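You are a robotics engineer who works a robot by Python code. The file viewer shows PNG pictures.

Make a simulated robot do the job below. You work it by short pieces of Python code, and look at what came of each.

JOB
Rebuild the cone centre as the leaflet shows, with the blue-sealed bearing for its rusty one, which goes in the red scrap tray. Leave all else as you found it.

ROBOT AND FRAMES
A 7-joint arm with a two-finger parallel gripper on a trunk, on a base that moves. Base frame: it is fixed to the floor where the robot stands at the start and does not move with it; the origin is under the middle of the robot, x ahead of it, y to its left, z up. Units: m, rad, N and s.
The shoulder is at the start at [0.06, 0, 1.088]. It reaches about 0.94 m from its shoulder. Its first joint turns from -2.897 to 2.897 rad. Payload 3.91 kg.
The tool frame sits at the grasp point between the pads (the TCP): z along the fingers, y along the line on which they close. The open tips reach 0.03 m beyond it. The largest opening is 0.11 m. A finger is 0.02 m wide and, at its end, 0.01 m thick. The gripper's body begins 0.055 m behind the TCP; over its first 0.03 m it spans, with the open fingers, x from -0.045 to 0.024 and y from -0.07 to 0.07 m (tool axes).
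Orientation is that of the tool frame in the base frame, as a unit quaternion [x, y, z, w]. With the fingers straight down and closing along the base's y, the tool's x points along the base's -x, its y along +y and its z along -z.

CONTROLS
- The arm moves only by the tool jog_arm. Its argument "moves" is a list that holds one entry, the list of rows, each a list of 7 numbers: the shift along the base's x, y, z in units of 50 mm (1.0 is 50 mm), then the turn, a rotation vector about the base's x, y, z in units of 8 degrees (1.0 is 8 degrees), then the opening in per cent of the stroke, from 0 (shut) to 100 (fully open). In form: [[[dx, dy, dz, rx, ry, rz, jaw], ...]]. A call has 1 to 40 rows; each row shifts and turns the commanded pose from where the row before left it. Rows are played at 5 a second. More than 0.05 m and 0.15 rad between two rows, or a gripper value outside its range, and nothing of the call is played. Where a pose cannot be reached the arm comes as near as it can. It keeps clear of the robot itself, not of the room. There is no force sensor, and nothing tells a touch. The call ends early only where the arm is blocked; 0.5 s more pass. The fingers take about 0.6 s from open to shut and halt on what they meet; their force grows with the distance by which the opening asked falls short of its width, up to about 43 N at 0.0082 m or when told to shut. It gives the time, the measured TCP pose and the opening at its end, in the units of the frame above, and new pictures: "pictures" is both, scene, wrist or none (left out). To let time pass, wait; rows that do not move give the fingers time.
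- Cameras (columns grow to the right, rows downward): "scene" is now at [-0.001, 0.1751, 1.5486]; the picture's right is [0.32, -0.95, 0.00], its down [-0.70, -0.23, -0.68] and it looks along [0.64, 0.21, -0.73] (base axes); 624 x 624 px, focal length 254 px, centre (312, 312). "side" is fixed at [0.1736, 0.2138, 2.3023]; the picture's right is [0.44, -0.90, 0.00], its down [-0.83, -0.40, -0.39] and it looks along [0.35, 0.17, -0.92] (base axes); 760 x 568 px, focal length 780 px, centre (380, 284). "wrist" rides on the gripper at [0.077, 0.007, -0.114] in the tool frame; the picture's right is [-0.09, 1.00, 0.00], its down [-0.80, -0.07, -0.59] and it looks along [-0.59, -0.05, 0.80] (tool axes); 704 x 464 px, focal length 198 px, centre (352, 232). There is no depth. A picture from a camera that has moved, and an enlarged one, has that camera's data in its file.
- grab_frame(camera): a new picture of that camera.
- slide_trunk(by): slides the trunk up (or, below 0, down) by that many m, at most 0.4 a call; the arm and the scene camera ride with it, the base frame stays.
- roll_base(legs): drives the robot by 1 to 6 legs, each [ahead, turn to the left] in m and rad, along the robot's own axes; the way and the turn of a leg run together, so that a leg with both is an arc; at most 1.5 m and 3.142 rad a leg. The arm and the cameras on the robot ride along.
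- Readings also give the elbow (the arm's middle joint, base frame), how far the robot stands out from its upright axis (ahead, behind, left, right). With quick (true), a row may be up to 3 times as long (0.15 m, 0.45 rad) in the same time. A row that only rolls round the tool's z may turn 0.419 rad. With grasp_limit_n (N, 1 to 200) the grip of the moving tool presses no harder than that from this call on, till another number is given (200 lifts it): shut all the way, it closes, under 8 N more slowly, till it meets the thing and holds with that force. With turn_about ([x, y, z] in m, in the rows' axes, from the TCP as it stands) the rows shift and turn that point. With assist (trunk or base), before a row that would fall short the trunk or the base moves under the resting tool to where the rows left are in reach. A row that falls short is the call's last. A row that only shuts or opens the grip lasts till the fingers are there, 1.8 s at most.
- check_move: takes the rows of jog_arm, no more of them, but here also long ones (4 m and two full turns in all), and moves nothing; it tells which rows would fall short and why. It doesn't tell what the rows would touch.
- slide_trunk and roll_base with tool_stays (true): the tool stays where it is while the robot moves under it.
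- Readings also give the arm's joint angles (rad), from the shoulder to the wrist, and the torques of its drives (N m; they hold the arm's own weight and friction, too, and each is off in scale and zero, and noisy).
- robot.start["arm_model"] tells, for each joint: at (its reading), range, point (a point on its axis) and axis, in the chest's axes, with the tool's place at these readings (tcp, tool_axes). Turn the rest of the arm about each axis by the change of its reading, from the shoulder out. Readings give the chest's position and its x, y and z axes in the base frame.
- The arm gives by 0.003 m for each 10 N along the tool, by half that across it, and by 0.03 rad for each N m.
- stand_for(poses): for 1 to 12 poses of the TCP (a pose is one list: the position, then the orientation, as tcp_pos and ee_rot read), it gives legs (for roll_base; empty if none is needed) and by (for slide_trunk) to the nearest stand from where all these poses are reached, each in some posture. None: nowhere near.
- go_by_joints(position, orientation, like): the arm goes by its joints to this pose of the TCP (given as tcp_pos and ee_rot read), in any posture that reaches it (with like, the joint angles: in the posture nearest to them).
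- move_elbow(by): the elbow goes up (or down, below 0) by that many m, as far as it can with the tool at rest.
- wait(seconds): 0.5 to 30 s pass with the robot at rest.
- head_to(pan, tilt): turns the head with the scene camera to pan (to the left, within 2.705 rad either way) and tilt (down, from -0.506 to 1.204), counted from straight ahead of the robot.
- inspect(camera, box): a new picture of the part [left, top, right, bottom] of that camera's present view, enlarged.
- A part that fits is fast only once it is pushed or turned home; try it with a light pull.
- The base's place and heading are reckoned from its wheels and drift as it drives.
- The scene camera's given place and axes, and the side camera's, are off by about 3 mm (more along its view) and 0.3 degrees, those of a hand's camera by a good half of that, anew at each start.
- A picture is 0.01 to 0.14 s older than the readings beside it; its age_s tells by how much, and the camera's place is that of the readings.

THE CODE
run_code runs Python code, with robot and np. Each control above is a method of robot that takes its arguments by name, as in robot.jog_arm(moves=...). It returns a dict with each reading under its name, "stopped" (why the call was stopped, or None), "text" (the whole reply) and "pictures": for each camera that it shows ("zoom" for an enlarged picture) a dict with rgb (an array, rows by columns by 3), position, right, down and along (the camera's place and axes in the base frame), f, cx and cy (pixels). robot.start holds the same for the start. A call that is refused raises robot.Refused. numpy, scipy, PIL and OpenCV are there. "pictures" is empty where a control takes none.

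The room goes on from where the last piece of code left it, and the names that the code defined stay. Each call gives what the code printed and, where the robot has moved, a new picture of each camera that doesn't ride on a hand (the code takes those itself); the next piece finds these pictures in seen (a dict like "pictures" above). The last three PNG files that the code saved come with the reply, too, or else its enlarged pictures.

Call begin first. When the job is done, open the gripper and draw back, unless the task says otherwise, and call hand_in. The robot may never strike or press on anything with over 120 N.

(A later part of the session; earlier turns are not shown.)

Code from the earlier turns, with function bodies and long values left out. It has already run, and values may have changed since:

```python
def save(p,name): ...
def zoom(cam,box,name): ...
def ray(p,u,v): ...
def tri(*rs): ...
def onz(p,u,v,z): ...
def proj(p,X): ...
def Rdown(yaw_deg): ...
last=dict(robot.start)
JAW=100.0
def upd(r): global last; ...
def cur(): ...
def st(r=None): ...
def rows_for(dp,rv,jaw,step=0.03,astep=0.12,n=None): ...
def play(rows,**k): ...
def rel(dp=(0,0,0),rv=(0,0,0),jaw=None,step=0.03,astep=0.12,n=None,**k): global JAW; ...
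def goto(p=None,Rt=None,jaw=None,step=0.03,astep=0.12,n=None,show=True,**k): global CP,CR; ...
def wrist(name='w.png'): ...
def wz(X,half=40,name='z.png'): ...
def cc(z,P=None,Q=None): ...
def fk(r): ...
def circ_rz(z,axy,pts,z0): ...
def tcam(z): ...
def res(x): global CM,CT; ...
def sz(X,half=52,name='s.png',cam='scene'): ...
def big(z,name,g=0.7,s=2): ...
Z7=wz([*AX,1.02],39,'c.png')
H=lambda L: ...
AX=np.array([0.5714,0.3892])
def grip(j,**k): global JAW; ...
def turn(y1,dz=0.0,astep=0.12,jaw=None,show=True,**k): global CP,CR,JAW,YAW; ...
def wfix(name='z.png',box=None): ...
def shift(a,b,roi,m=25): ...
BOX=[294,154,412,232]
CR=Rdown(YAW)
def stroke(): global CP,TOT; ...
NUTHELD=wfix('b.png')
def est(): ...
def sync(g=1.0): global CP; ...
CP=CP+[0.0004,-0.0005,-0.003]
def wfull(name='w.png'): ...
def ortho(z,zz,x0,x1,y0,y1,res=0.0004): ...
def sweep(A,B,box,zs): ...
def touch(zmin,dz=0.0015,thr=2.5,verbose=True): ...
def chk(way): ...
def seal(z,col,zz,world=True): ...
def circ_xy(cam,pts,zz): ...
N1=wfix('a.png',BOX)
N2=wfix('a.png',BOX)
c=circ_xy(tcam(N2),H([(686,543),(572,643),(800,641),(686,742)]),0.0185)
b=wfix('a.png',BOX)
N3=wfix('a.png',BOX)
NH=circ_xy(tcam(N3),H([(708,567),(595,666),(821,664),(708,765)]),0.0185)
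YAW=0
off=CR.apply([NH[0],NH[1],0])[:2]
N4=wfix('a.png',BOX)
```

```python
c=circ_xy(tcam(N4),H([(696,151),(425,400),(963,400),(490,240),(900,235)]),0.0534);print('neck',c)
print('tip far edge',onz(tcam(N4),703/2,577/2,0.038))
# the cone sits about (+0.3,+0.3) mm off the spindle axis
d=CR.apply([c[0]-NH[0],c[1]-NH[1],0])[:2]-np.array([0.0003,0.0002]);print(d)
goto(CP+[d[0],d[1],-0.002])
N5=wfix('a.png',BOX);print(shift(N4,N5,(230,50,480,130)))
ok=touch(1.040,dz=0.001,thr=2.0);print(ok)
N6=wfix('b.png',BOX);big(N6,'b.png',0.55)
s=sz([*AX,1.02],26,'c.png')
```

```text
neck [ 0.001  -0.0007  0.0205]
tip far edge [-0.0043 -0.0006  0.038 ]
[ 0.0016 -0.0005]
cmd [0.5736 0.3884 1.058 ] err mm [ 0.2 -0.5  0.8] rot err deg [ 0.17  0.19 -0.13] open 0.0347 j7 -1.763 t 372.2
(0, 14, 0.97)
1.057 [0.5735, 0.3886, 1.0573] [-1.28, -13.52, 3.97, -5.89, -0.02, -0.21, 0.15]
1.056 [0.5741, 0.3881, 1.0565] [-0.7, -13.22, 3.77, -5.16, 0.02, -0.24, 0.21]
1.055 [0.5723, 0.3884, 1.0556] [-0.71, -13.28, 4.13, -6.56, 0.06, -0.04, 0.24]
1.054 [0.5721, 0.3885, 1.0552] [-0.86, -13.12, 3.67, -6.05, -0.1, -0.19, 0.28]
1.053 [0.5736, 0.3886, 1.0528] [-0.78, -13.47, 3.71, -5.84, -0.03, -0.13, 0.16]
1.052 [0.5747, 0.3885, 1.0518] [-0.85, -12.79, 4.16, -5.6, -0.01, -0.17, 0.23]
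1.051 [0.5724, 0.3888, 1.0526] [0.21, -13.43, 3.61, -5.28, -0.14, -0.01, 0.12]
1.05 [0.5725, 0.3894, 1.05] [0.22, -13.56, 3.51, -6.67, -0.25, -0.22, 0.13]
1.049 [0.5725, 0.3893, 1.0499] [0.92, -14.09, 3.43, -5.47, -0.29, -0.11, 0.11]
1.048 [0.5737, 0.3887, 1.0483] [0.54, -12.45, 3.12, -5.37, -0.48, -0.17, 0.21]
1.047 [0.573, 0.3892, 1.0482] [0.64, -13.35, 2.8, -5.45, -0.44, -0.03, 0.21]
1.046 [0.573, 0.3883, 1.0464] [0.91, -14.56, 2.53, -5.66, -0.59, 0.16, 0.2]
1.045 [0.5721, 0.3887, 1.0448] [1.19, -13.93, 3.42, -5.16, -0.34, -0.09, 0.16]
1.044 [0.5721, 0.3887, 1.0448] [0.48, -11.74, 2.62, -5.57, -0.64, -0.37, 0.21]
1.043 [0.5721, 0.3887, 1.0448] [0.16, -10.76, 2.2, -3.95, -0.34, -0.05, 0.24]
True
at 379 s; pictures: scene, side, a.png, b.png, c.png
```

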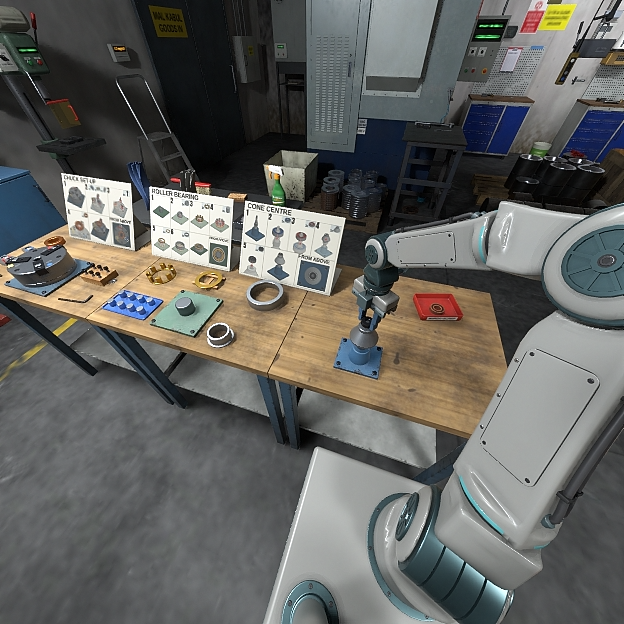

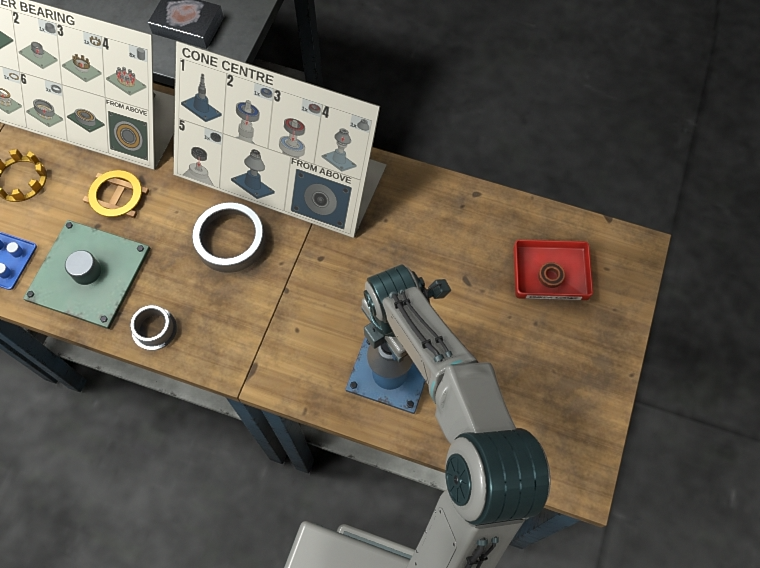

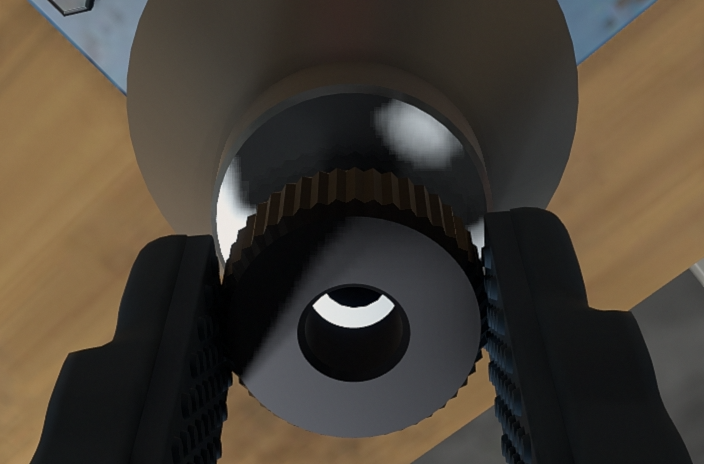

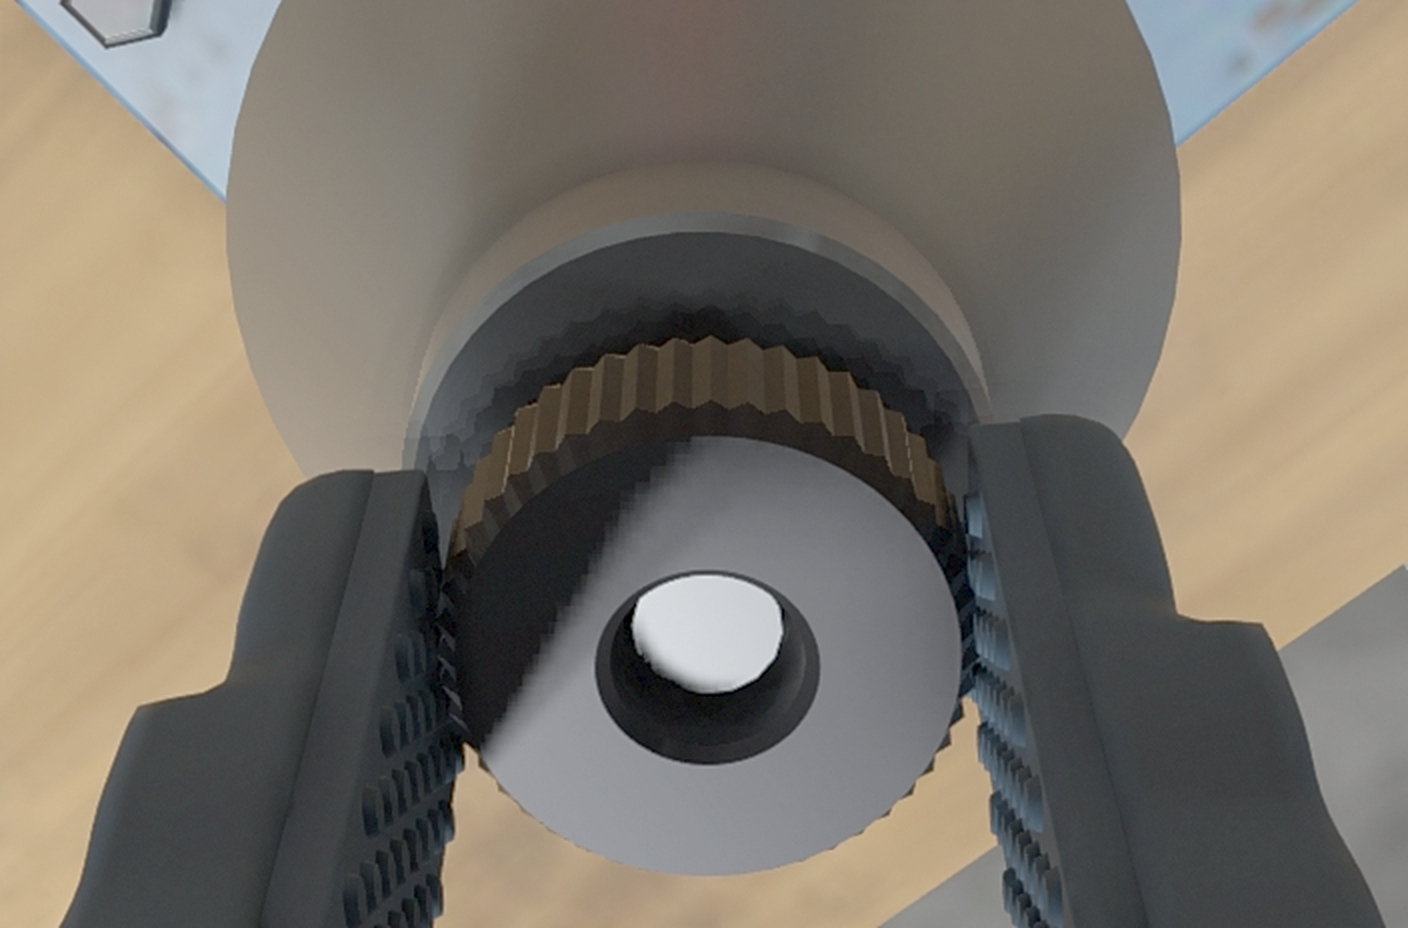

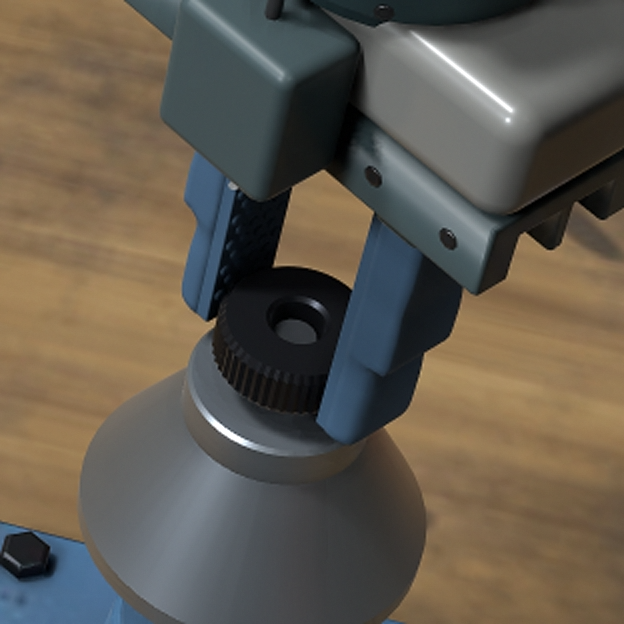

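```python
AX=np.array([0.5717,0.3892])
def turnxy(y1,dz,xy,astep=0.1):
    global YAW,CP,CR
    dp=np.array([xy[0]-CP[0],xy[1]-CP[1],dz])
    r=play(rows_for(dp,[0,0,np.radians(y1-YAW)],JAW,astep=astep))
    CP=CP+dp;CR=Rdown(y1);YAW=y1
    mp,mq=cur();print('yaw',y1,'cmd z %.4f'%CP[2],'err',np.round((mp-CP)*1000,1),'rot',np.round(np.degrees((mq*CR.inv()).as_rotvec()),2),'open',r['opening'],'tau',r['joint torques'])
for y in (90,30,-30,-90):
    turnxy(y,-0.0003,AX-Rdown(y).apply([NH[0],0,0])[:2])
a=wfix('a.png',BOX);big(a,'a.png',0.55)
goto(CP+[0,0,0.004]);print(last['joint torques'])
b=wfix('b.png',BOX);big(b,'b.png',0.55);print(shift(a,b,(230,50,480,130)))
```

```text
yaw 90 cmd z 1.0427 err [-0.1  0.   1.8] rot [ 0.16 -0.16  0.24] open 0.0347 tau [-0.02, -13.23, 1.99, -4.29, -0.06, 0.26, 0.16]
yaw 30 cmd z 1.0424 err [1.6 1.  2.5] rot [-0.05 -0.25  0.27] open 0.0347 tau [-0.88, -14.2, 1.82, -3.41, 0.32, 0.77, 0.22]
yaw -30 cmd z 1.0421 err [1.5 0.7 2.5] rot [-0.01 -0.47  0.2 ] open 0.0347 tau [-1.94, -13.37, 2.11, -3.01, 0.63, 0.8, 0.23]
yaw -90 cmd z 1.0418 err [-0.7  1.1  2.6] rot [-0.08 -0.24  0.24] open 0.0347 tau [-0.76, -13.59, 0.69, -3.48, 0.24, 0.28, 0.18]
cmd [0.5717 0.3899 1.0458] err mm [-0.7  1.1 -1.3] rot err deg [-0.08 -0.08  0.24] open 0.0347 j7 2.082 t 389.8
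[-0.74, -18.33, 0.8, -6.07, 0.22, 0.65, 0.18]
(0, 0, 1.0)
at 390 s; pictures: scene, side, a.png, b.png
```

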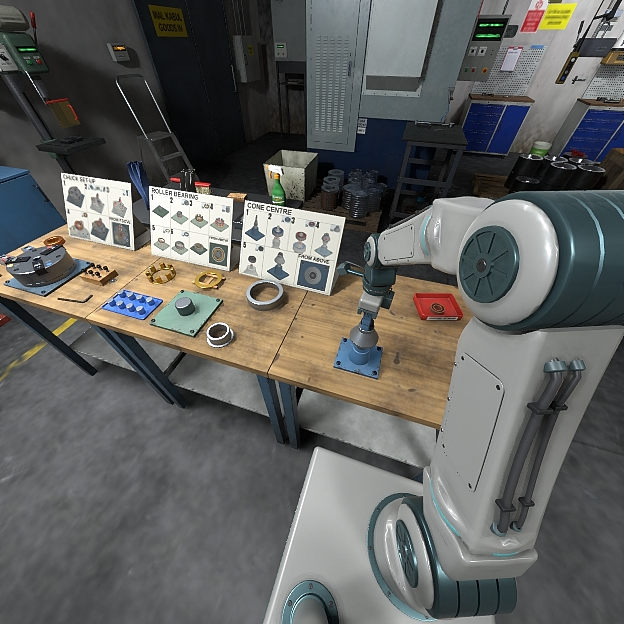

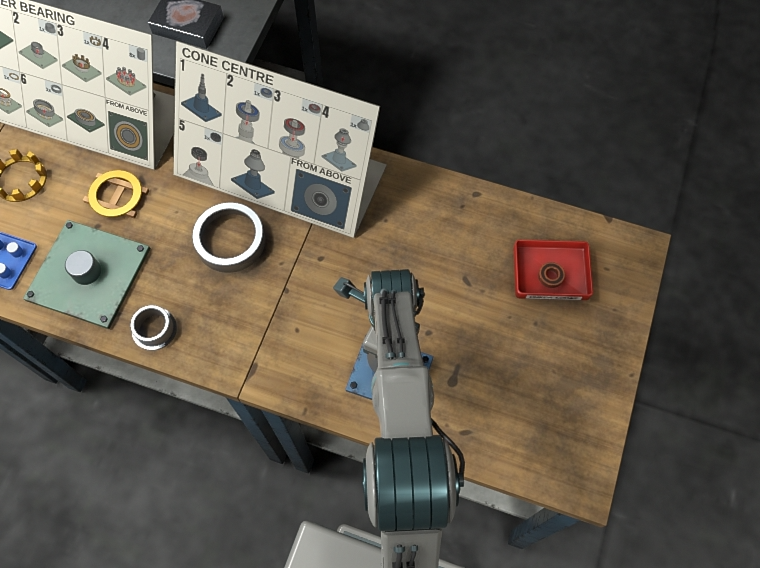

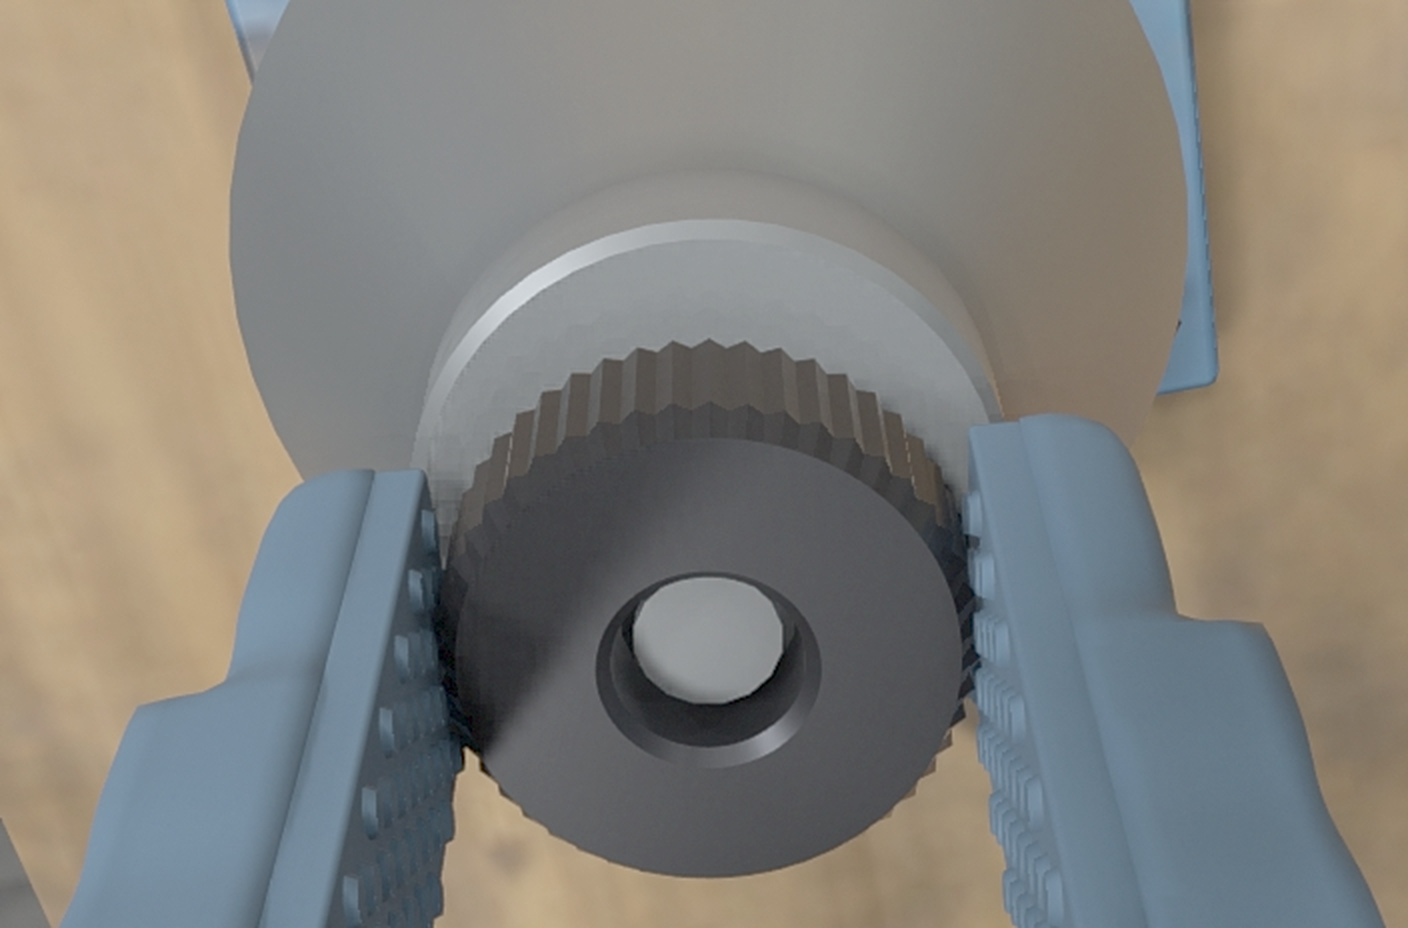

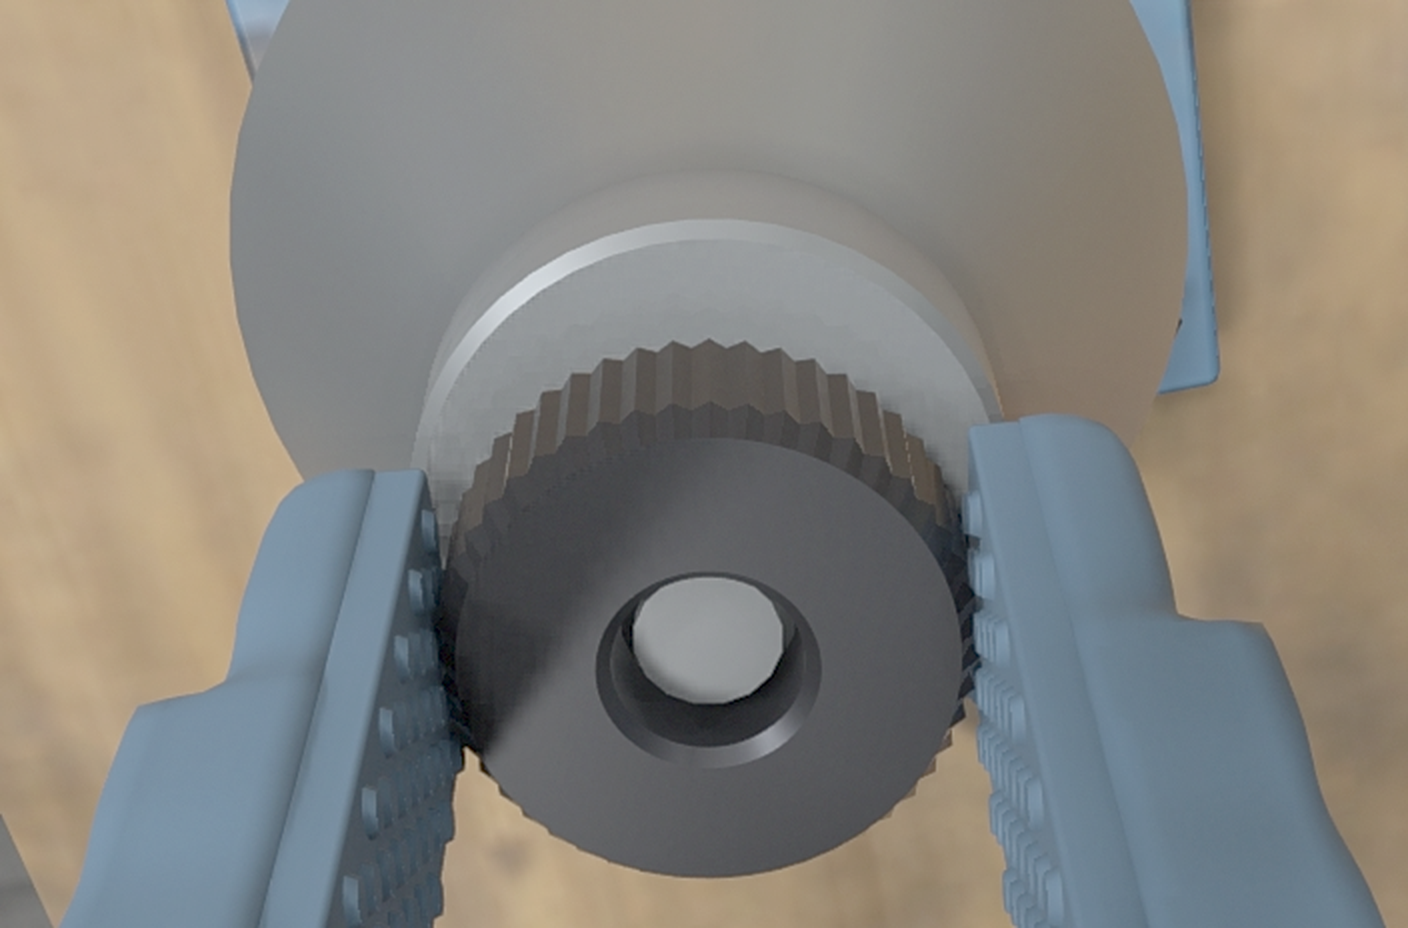

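```python
DOWN=240
def cw_stroke(seg=60,lim=0.45):
    global DOWN
    grip(48)
    turn(150,0,astep=0.3,show=False);sync(0.6)
    zt=max(1.0395,1.0395+(1400-DOWN)/360*0.00175)
    goto([*AX,zt],show=False)
    grip(0)
    y=150
    while y>-90:
        y-=seg;DOWN+=seg
        turnxy(y,-0.00175*seg/360,AX)
        if abs(last['joint torques'][6]-0.17)>lim: print('TIGHT',DOWN);return True
    return False
for i in range(3):
    if cw_stroke(): break
print(DOWN)
a=wfix('a.png',BOX);big(a,'a.png',0.55)
```

```text
sync mm [-0.4 -0.2  1.6]
yaw 90 cmd z 1.0448 err [0.9 0.9 0.7] rot [-0.   -0.16  0.32] open 0.0345 tau [0.11, -13.68, 2.21, -3.06, 0.16, 0.99, 0.21]
yaw 30 cmd z 1.0446 err [1.5 0.9 0.8] rot [ 0.06 -0.22  0.27] open 0.0345 tau [0.21, -13.88, 1.33, -3.36, 0.11, 1.17, 0.26]
yaw -30 cmd z 1.0443 err [1.5 0.7 0.7] rot [-0.09 -0.33  0.68] open 0.0345 tau [-1.19, -15.65, 2.8, -5.17, 0.78, 0.36, 0.15]
yaw -90 cmd z 1.0440 err [-0.1 -0.7  0.8] rot [-0.24  0.08  0.57] open 0.0345 tau [-1.19, -16.32, 1.58, -5.14, 0.42, 0.31, 0.21]
sync mm [ 0.1 -0.7  2. ]
yaw 90 cmd z 1.0437 err [0.2 0.3 0.1] rot [0.   0.16 0.32] open 0.0346 tau [-0.06, -14.25, 1.98, -4.54, 0.05, 0.54, 0.15]
yaw 30 cmd z 1.0434 err [0.6 0.  0.1] rot [0.11 0.03 0.6 ] open 0.0347 tau [-2.06, -15.06, 3.52, -4.76, 0.65, 0.82, 0.19]
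yaw -30 cmd z 1.0431 err [ 0.2  1.1 -0.4] rot [-0.06 -0.22  0.68] open 0.0346 tau [-2.64, -16.44, 3.24, -4.7, 0.8, 0.25, 0.16]
yaw -90 cmd z 1.0428 err [-0.1  0.9 -0.4] rot [-0.16 -0.16  0.73] open 0.0346 tau [-1.83, -16.67, 1.79, -6.33, 0.58, -0.02, 0.2]
sync mm [-0.3  1.1  2.1]
yaw 90 cmd z 1.0425 err [0.2 1.  1. ] rot [ 0.16 -0.    0.81] open 0.0347 tau [1.21, -14.47, 1.29, -3.77, -0.28, 1.07, 0.26]
yaw 30 cmd z 1.0422 err [0.7 0.6 1. ] rot [ 0.17 -0.19  0.74] open 0.0347 tau [-2.36, -13.93, 2.78, -4.33, 0.56, 0.8, 0.18]
yaw -30 cmd z 1.0419 err [ 1.9 -0.9  0.1] rot [ 0.11 -0.03  0.71] open 0.0347 tau [-0.35, -15.52, 1.05, -5.16, 0.13, 0.55, 0.22]
yaw -90 cmd z 1.0416 err [ 1.4 -1.2  0.1] rot [-0.24 -0.08  0.65] open 0.0347 tau [-0.46, -16.56, 0.94, -5.37, 0.15, 0.46, 0.15]
960
at 436 s; pictures: scene, side, a.png
```

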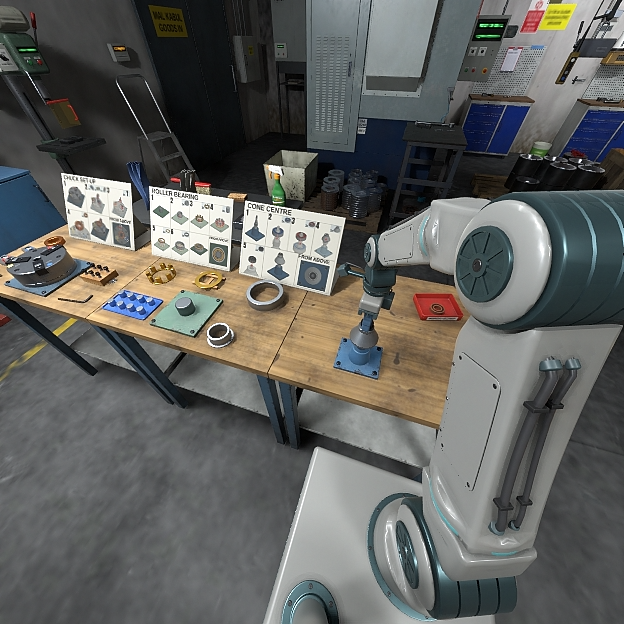

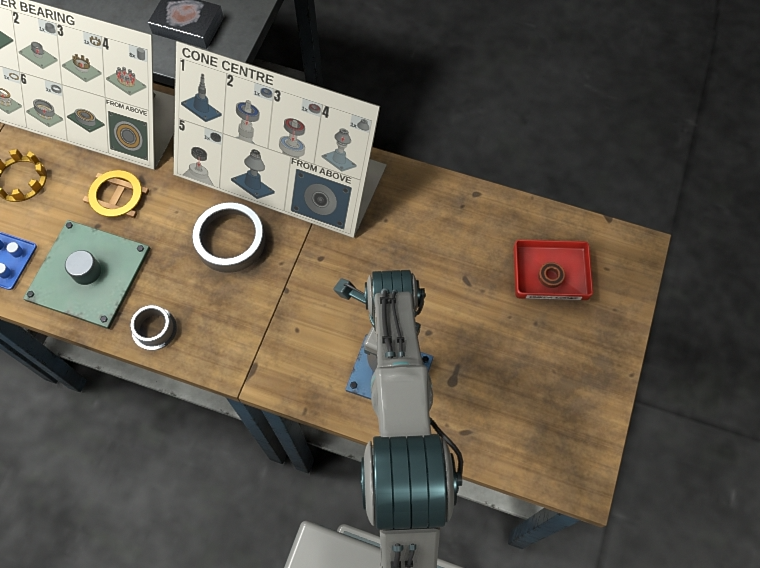

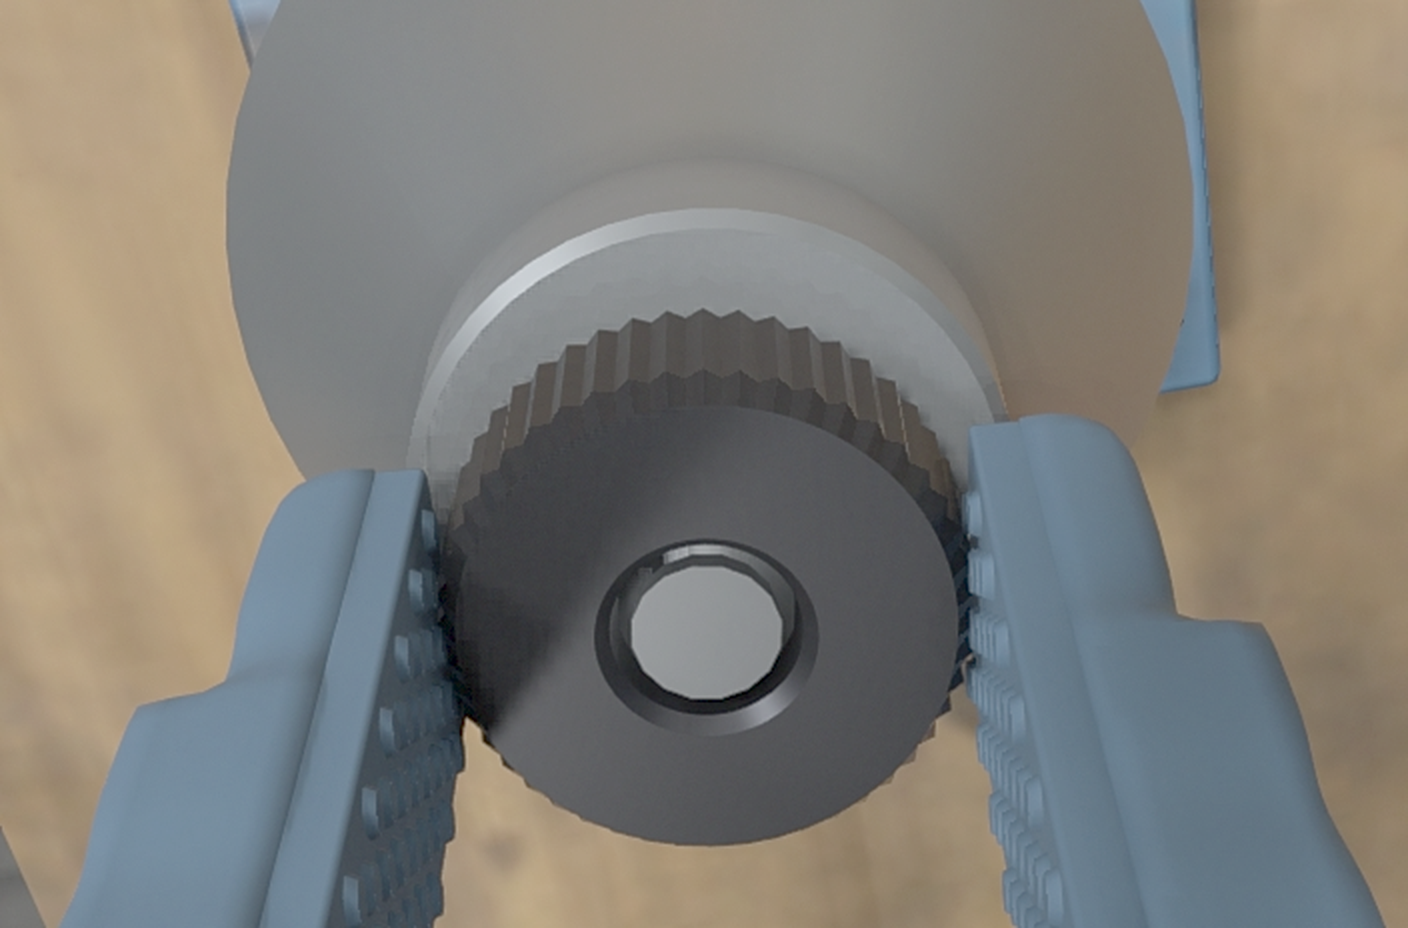

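```python
t=cw_stroke(30,0.35)
if not t: t=cw_stroke(15,0.35)
print(DOWN,t)
a=wfix('a.png',BOX);big(a,'a.png',0.55)
```

```text
sync mm [-1.1 -0.1  0.9]
yaw 120 cmd z 1.0415 err [0.2 0.7 0.5] rot [-0.02 -0.26  0.67] open 0.0349 tau [0.36, -13.75, 2.36, -4.48, -0.07, 0.47, 0.24]
yaw 90 cmd z 1.0413 err [0.2 0.7 0.5] rot [-0.16 -0.32  0.73] open 0.0349 tau [0.61, -14.17, 1.53, -4.36, -0.11, 0.66, 0.2]
yaw 60 cmd z 1.0412 err [0.3 0.7 0.5] rot [-0.08 -0.31  0.93] open 0.0349 tau [0.61, -13.89, 0.81, -5.34, -0.08, 0.67, 0.22]
yaw 30 cmd z 1.0411 err [0.4 0.6 0.4] rot [-0.05 -0.25  0.74] open 0.0349 tau [-0.11, -14.7, 1.59, -4.87, 0.02, 0.42, 0.13]
yaw 0 cmd z 1.0409 err [0.5 0.3 1.2] rot [-0.11 -0.34  0.69] open 0.0349 tau [0.27, -15.88, 0.81, -5.08, -0.06, 0.36, 0.24]
yaw -30 cmd z 1.0408 err [0.5 0.2 1.2] rot [-0.14 -0.08  0.68] open 0.0349 tau [-0.56, -15.43, 0.31, -4.83, 0.04, 1.21, 0.22]
yaw -60 cmd z 1.0406 err [0.6 0.2 1.2] rot [-0.16 -0.04  0.67] open 0.0349 tau [0.55, -16.23, 0.19, -6.36, -0.11, 0.0, 0.2]
yaw -90 cmd z 1.0405 err [0.6 0.2 1.2] rot [-0.16  0.16  0.81] open 0.0349 tau [1.35, -18.04, -0.24, -7.55, -0.18, -0.26, 0.06]
sync mm [ 0.5 -0.3  0.9]
yaw 135 cmd z 1.0404 err [-0.8 -0.2  0.5] rot [-0.26 -0.02  0.69] open 0.0346 tau [0.8, -13.87, 2.4, -4.29, -0.1, 0.6, 0.24]
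yaw 120 cmd z 1.0403 err [-0.7 -0.1  0.6] rot [-0.   -0.    0.82] open 0.0346 tau [1.08, -14.53, 1.97, -5.02, 0.03, 0.39, 0.24]
yaw 105 cmd z 1.0403 err [-0.6 -0.1  0.5] rot [ 0.02 -0.16  0.53] open 0.0346 tau [0.7, -14.33, 2.02, -4.53, -0.13, 0.51, 0.1]
yaw 90 cmd z 1.0402 err [-0.5 -0.1  0.5] rot [-0.   -0.    0.49] open 0.0346 tau [0.22, -14.47, 1.31, -3.96, -0.13, 0.5, 0.22]
yaw 75 cmd z 1.0401 err [0.6 2.4 1.7] rot [ 0.07 -0.09  0.62] open 0.0346 tau [0.55, -14.26, 1.37, -3.99, -0.21, 0.53, 0.23]
yaw 60 cmd z 1.0400 err [0.6 2.3 1.8] rot [-0.04 -0.16  0.51] open 0.0346 tau [0.13, -14.91, 1.29, -4.47, -0.06, 0.43, 0.21]
yaw 45 cmd z 1.0400 err [0.8 2.2 1.7] rot [ 0.15 -0.06  0.54] open 0.0346 tau [0.54, -14.4, 1.15, -5.08, -0.19, 0.58, 0.13]
yaw 30 cmd z 1.0399 err [0.8 2.1 1.7] rot [ 0.06 -0.22  0.63] open 0.0346 tau [0.01, -14.26, 0.74, -4.15, -0.02, 0.47, 0.2]
yaw 15 cmd z 1.0398 err [0.8 2.  1.8] rot [-0.1  -0.13  0.51] open 0.0346 tau [0.48, -14.94, 0.57, -5.41, -0.05, 0.64, 0.14]
yaw 0 cmd z 1.0397 err [0.8 2.  1.8] rot [-0.11 -0.23  0.69] open 0.0346 tau [-0.64, -14.37, 1.43, -4.78, 0.14, 0.53, 0.16]
yaw -15 cmd z 1.0397 err [0.9 1.9 1.7] rot [-0.24 -0.08  0.86] open 0.0346 tau [-0.1, -15.1, 1.84, -4.19, 0.48, 0.26, 0.13]
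yaw -30 cmd z 1.0396 err [1.1 0.8 1.6] rot [-0.14 -0.08  0.34] open 0.0346 tau [-0.53, -15.63, 0.85, -5.1, 0.11, 0.52, 0.2]
yaw -45 cmd z 1.0395 err [1.  0.7 1.7] rot [-0.15 -0.06  0.84] open 0.0346 tau [-1.31, -15.75, 1.27, -5.22, 0.31, 0.42, 0.18]
yaw -60 cmd z 1.0395 err [1.  0.6 1.6] rot [-0.2   0.11  0.92] open 0.0346 tau [-1.0, -17.94, 1.26, -7.41, 0.18, -0.28, 0.19]
yaw -75 cmd z 1.0394 err [0.9 0.6 1.6] rot [-0.18  0.14  0.85] open 0.0346 tau [-1.21, -18.48, 0.75, -7.41, 0.28, -0.44, 0.31]
yaw -90 cmd z 1.0393 err [0.8 0.5 1.6] rot [-0.    0.16  1.3 ] open 0.0346 tau [0.77, -18.3, -0.16, -7.92, 0.15, -0.45, 0.52]
1440 False
at 475 s; pictures: scene, side, a.png
```

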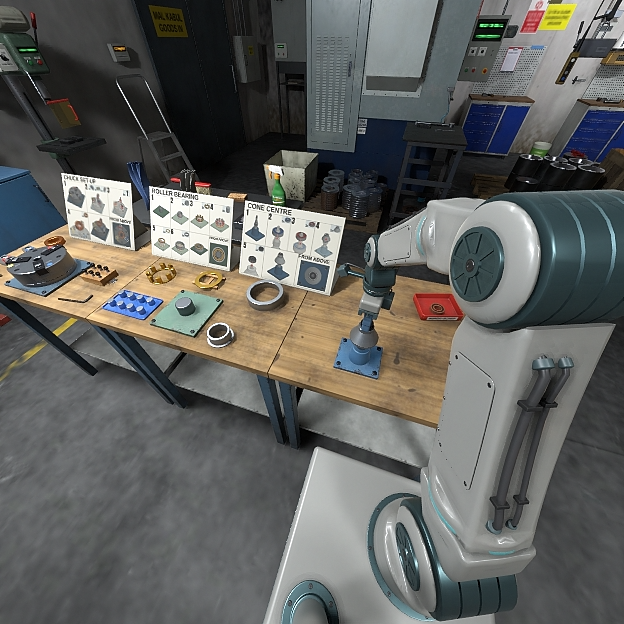

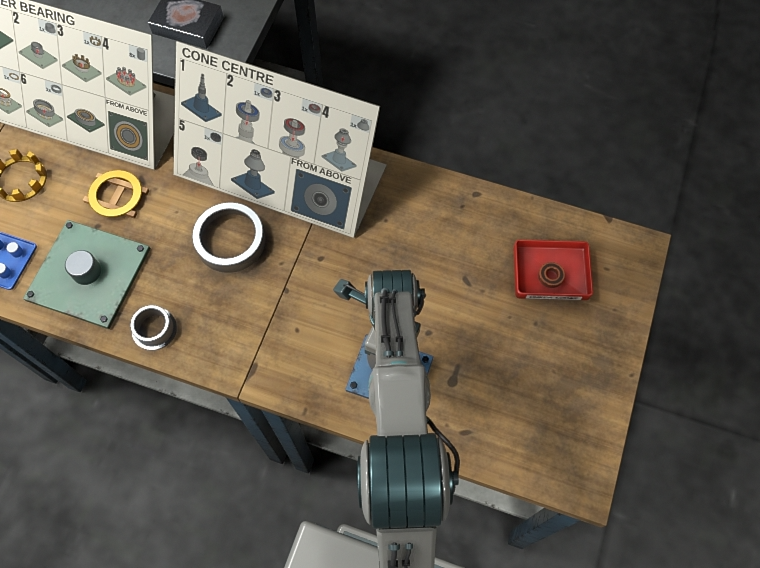

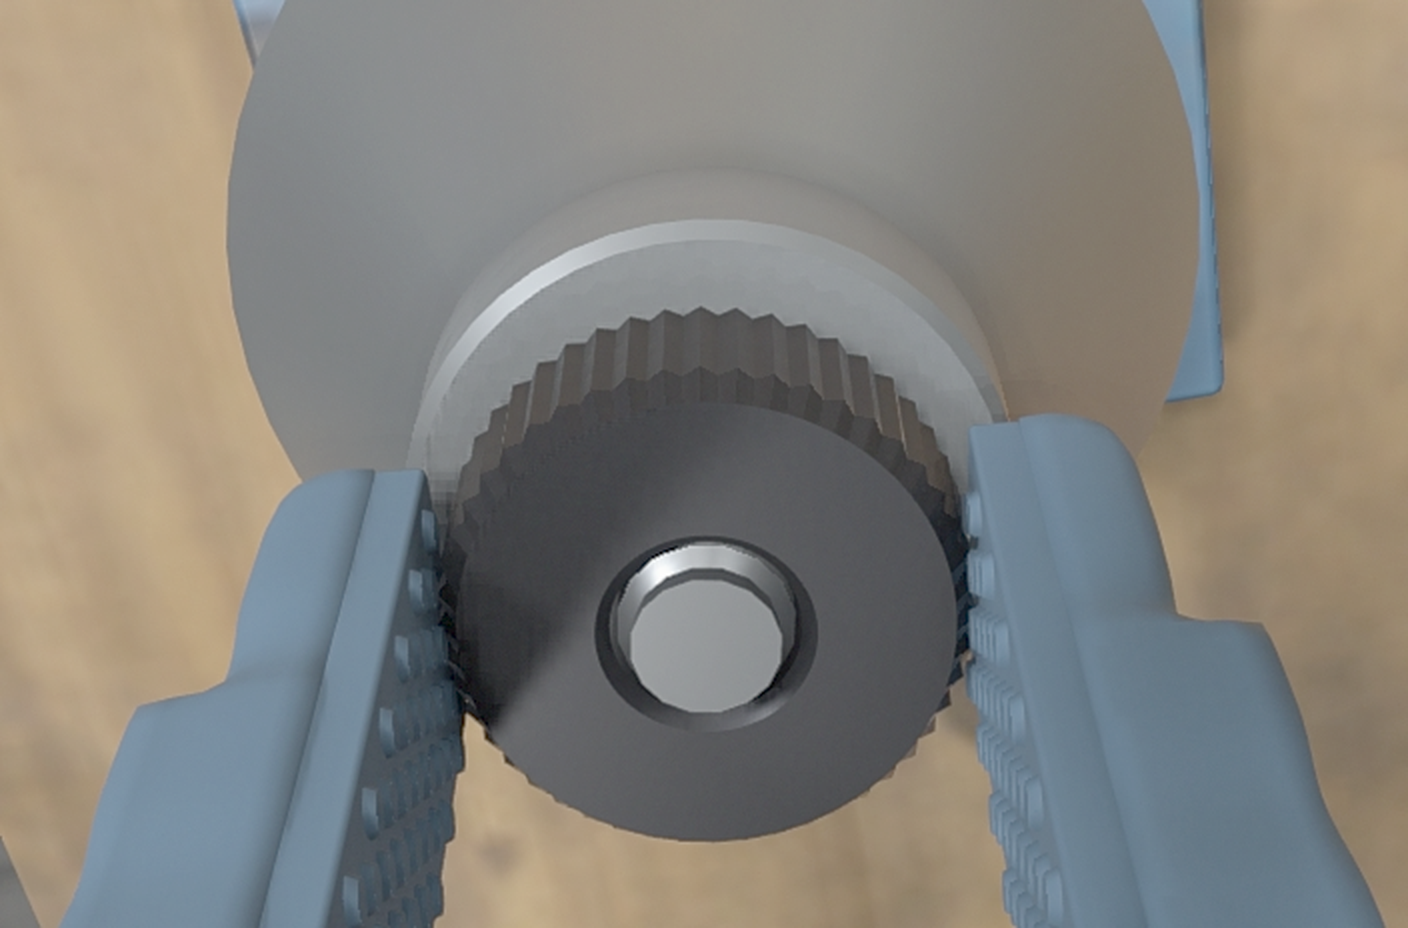

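```python
a0=wfix('a.png',BOX)
for i in range(6):
    turnxy(YAW-3,0,AX)
    b=wfix('b.png',BOX);print('   knurl shift',shift(a0,b,(290,150,420,200),12),'j7',last['joint angles'][6])
    if last['joint torques'][6]-0.17>0.75: break
big(b,'b.png',0.55)
```

```text
yaw -93 cmd z 1.0393 err [0.7 0.5 1.6] rot [0.   0.16 1.22] open 0.0346 tau [0.96, -19.56, -0.33, -6.29, 0.1, 0.82, 0.42]
   knurl shift (0, 0, 1.0) j7 2.082
yaw -96 cmd z 1.0393 err [0.6 0.3 1.8] rot [-0.16  0.01  1.38] open 0.0345 tau [-0.72, -18.4, -0.04, -7.25, 0.45, 0.63, 0.47]
   knurl shift (-4, -2, 0.95) j7 2.129
yaw -99 cmd z 1.0393 err [-0.1  1.4  1.8] rot [-0.16  0.01  1.3 ] open 0.0345 tau [-0.73, -18.47, 0.22, -7.2, 0.32, 0.05, 0.55]
   knurl shift (5, -4, 0.95) j7 2.178
yaw -102 cmd z 1.0393 err [-0.2  1.3  2. ] rot [-0.11 -0.23  1.38] open 0.035 tau [-0.82, -17.85, 0.9, -5.98, 0.58, 0.28, 0.5]
   knurl shift (-1, -5, 0.98) j7 2.227
yaw -105 cmd z 1.0393 err [-0.3  1.3  2.2] rot [-0.18 -0.14  1.51] open 0.0351 tau [-0.5, -17.4, 0.3, -6.33, 0.59, 0.37, 0.7]
   knurl shift (8, -8, 0.92) j7 2.274
yaw -108 cmd z 1.0393 err [-1.  -1.5  3.1] rot [-0.12 -0.23  1.58] open 0.035 tau [-0.85, -17.79, 0.21, -6.36, 0.53, 0.33, 0.59]
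   knurl shift (2, -9, 0.97) j7 2.327
at 478 s; pictures: scene, side, a.png, b.png
```

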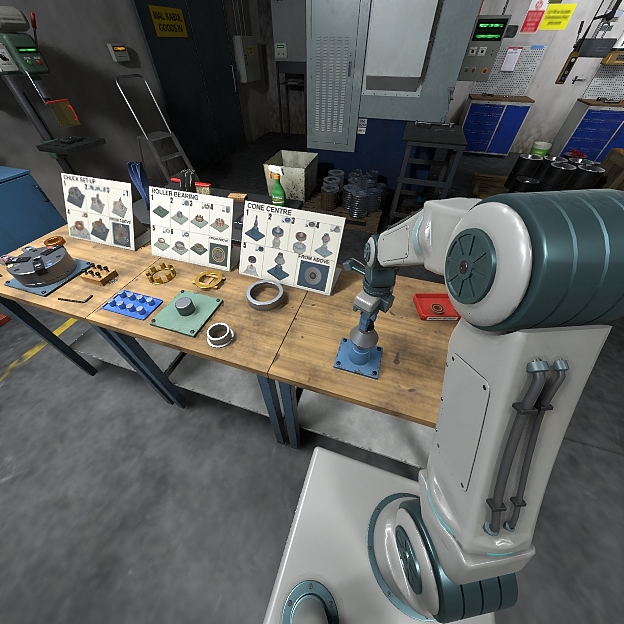

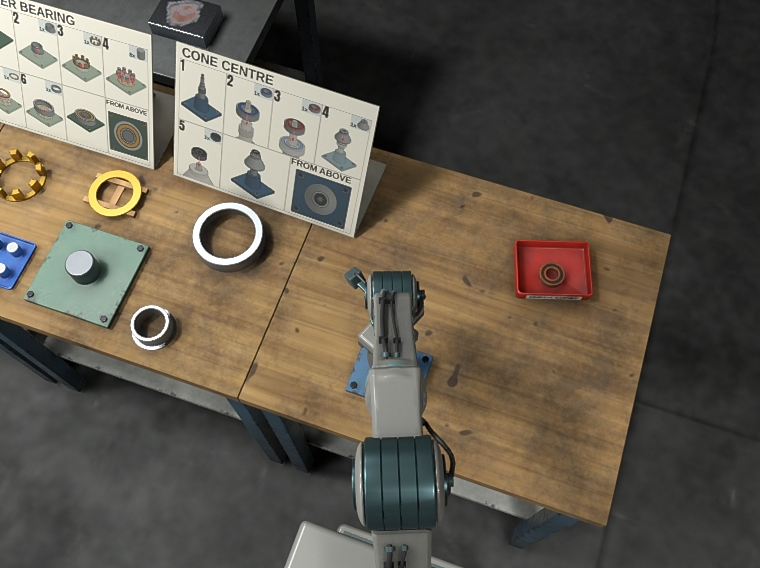

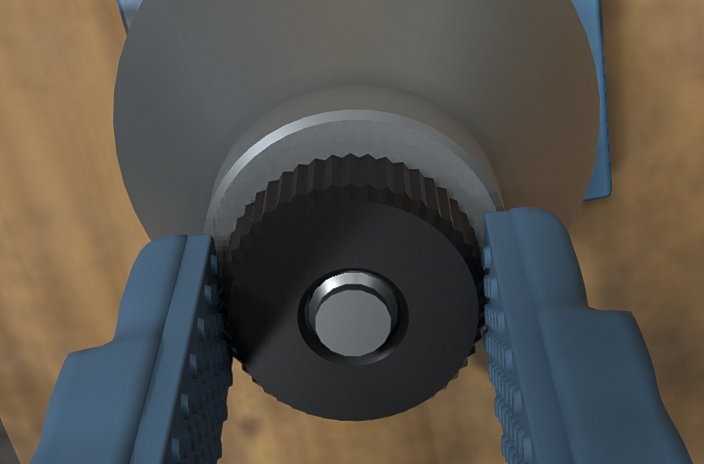

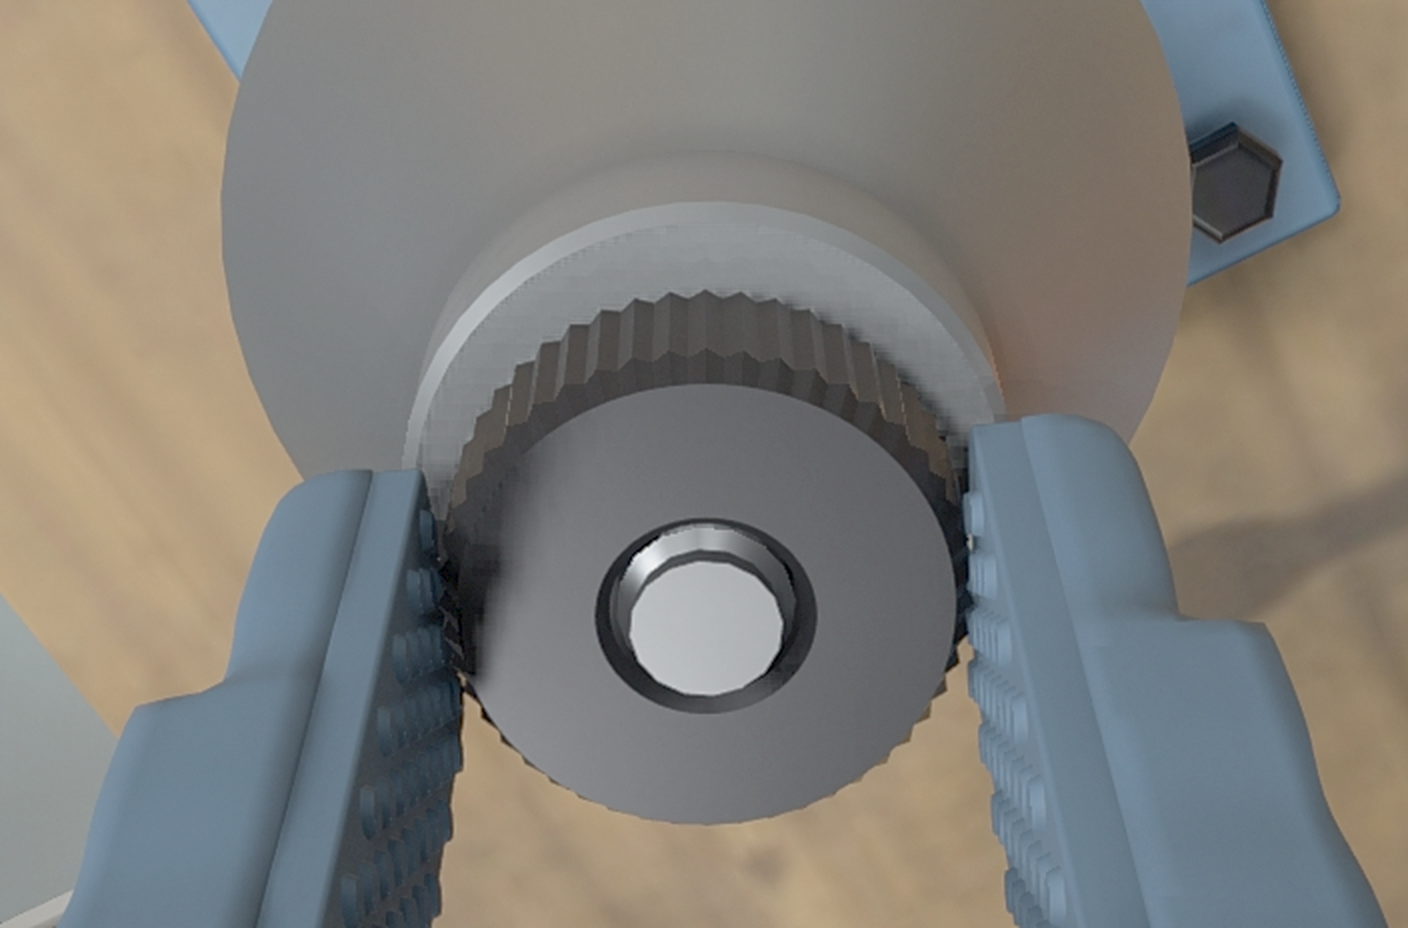

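```python
grip(48)
goto([*AX,1.052],step=0.004);sync(0.6)
turn(0,0,astep=0.25)
F=wz([0.5705,0.389,1.02],39,'a.png');big(F,'a.png',0.7);big(Z7,'b.png',0.7)
print('tip',shift(Z7,F,(318,183,408,270)),'knurl',shift(Z7,F,(280,68,450,125)),'neck',shift(Z7,F,(270,26,460,60)))
```

```text
cmd [0.5717 0.3892 1.052 ] err mm [ 0.7 -1.   2.1] rot err deg [ 0.16 -0.03  0.75] open 0.0531 j7 2.337 t 480.8
sync mm [ 0.1 -0.5  1.9]
yaw 0 cmd z 1.0531 err [ 1.3 -0.6  1. ] rot [ 0.   -0.11  0.57] open 0.0531 j7 0.574 tau [-0.02, -14.28, 1.7, -5.45, 0.07, -0.2, 0.13]
tip (5, -1, 0.99) knurl (2, 0, 0.98) neck (5, 4, 0.99)
at 483 s; pictures: scene, side, a.png, b.png
```

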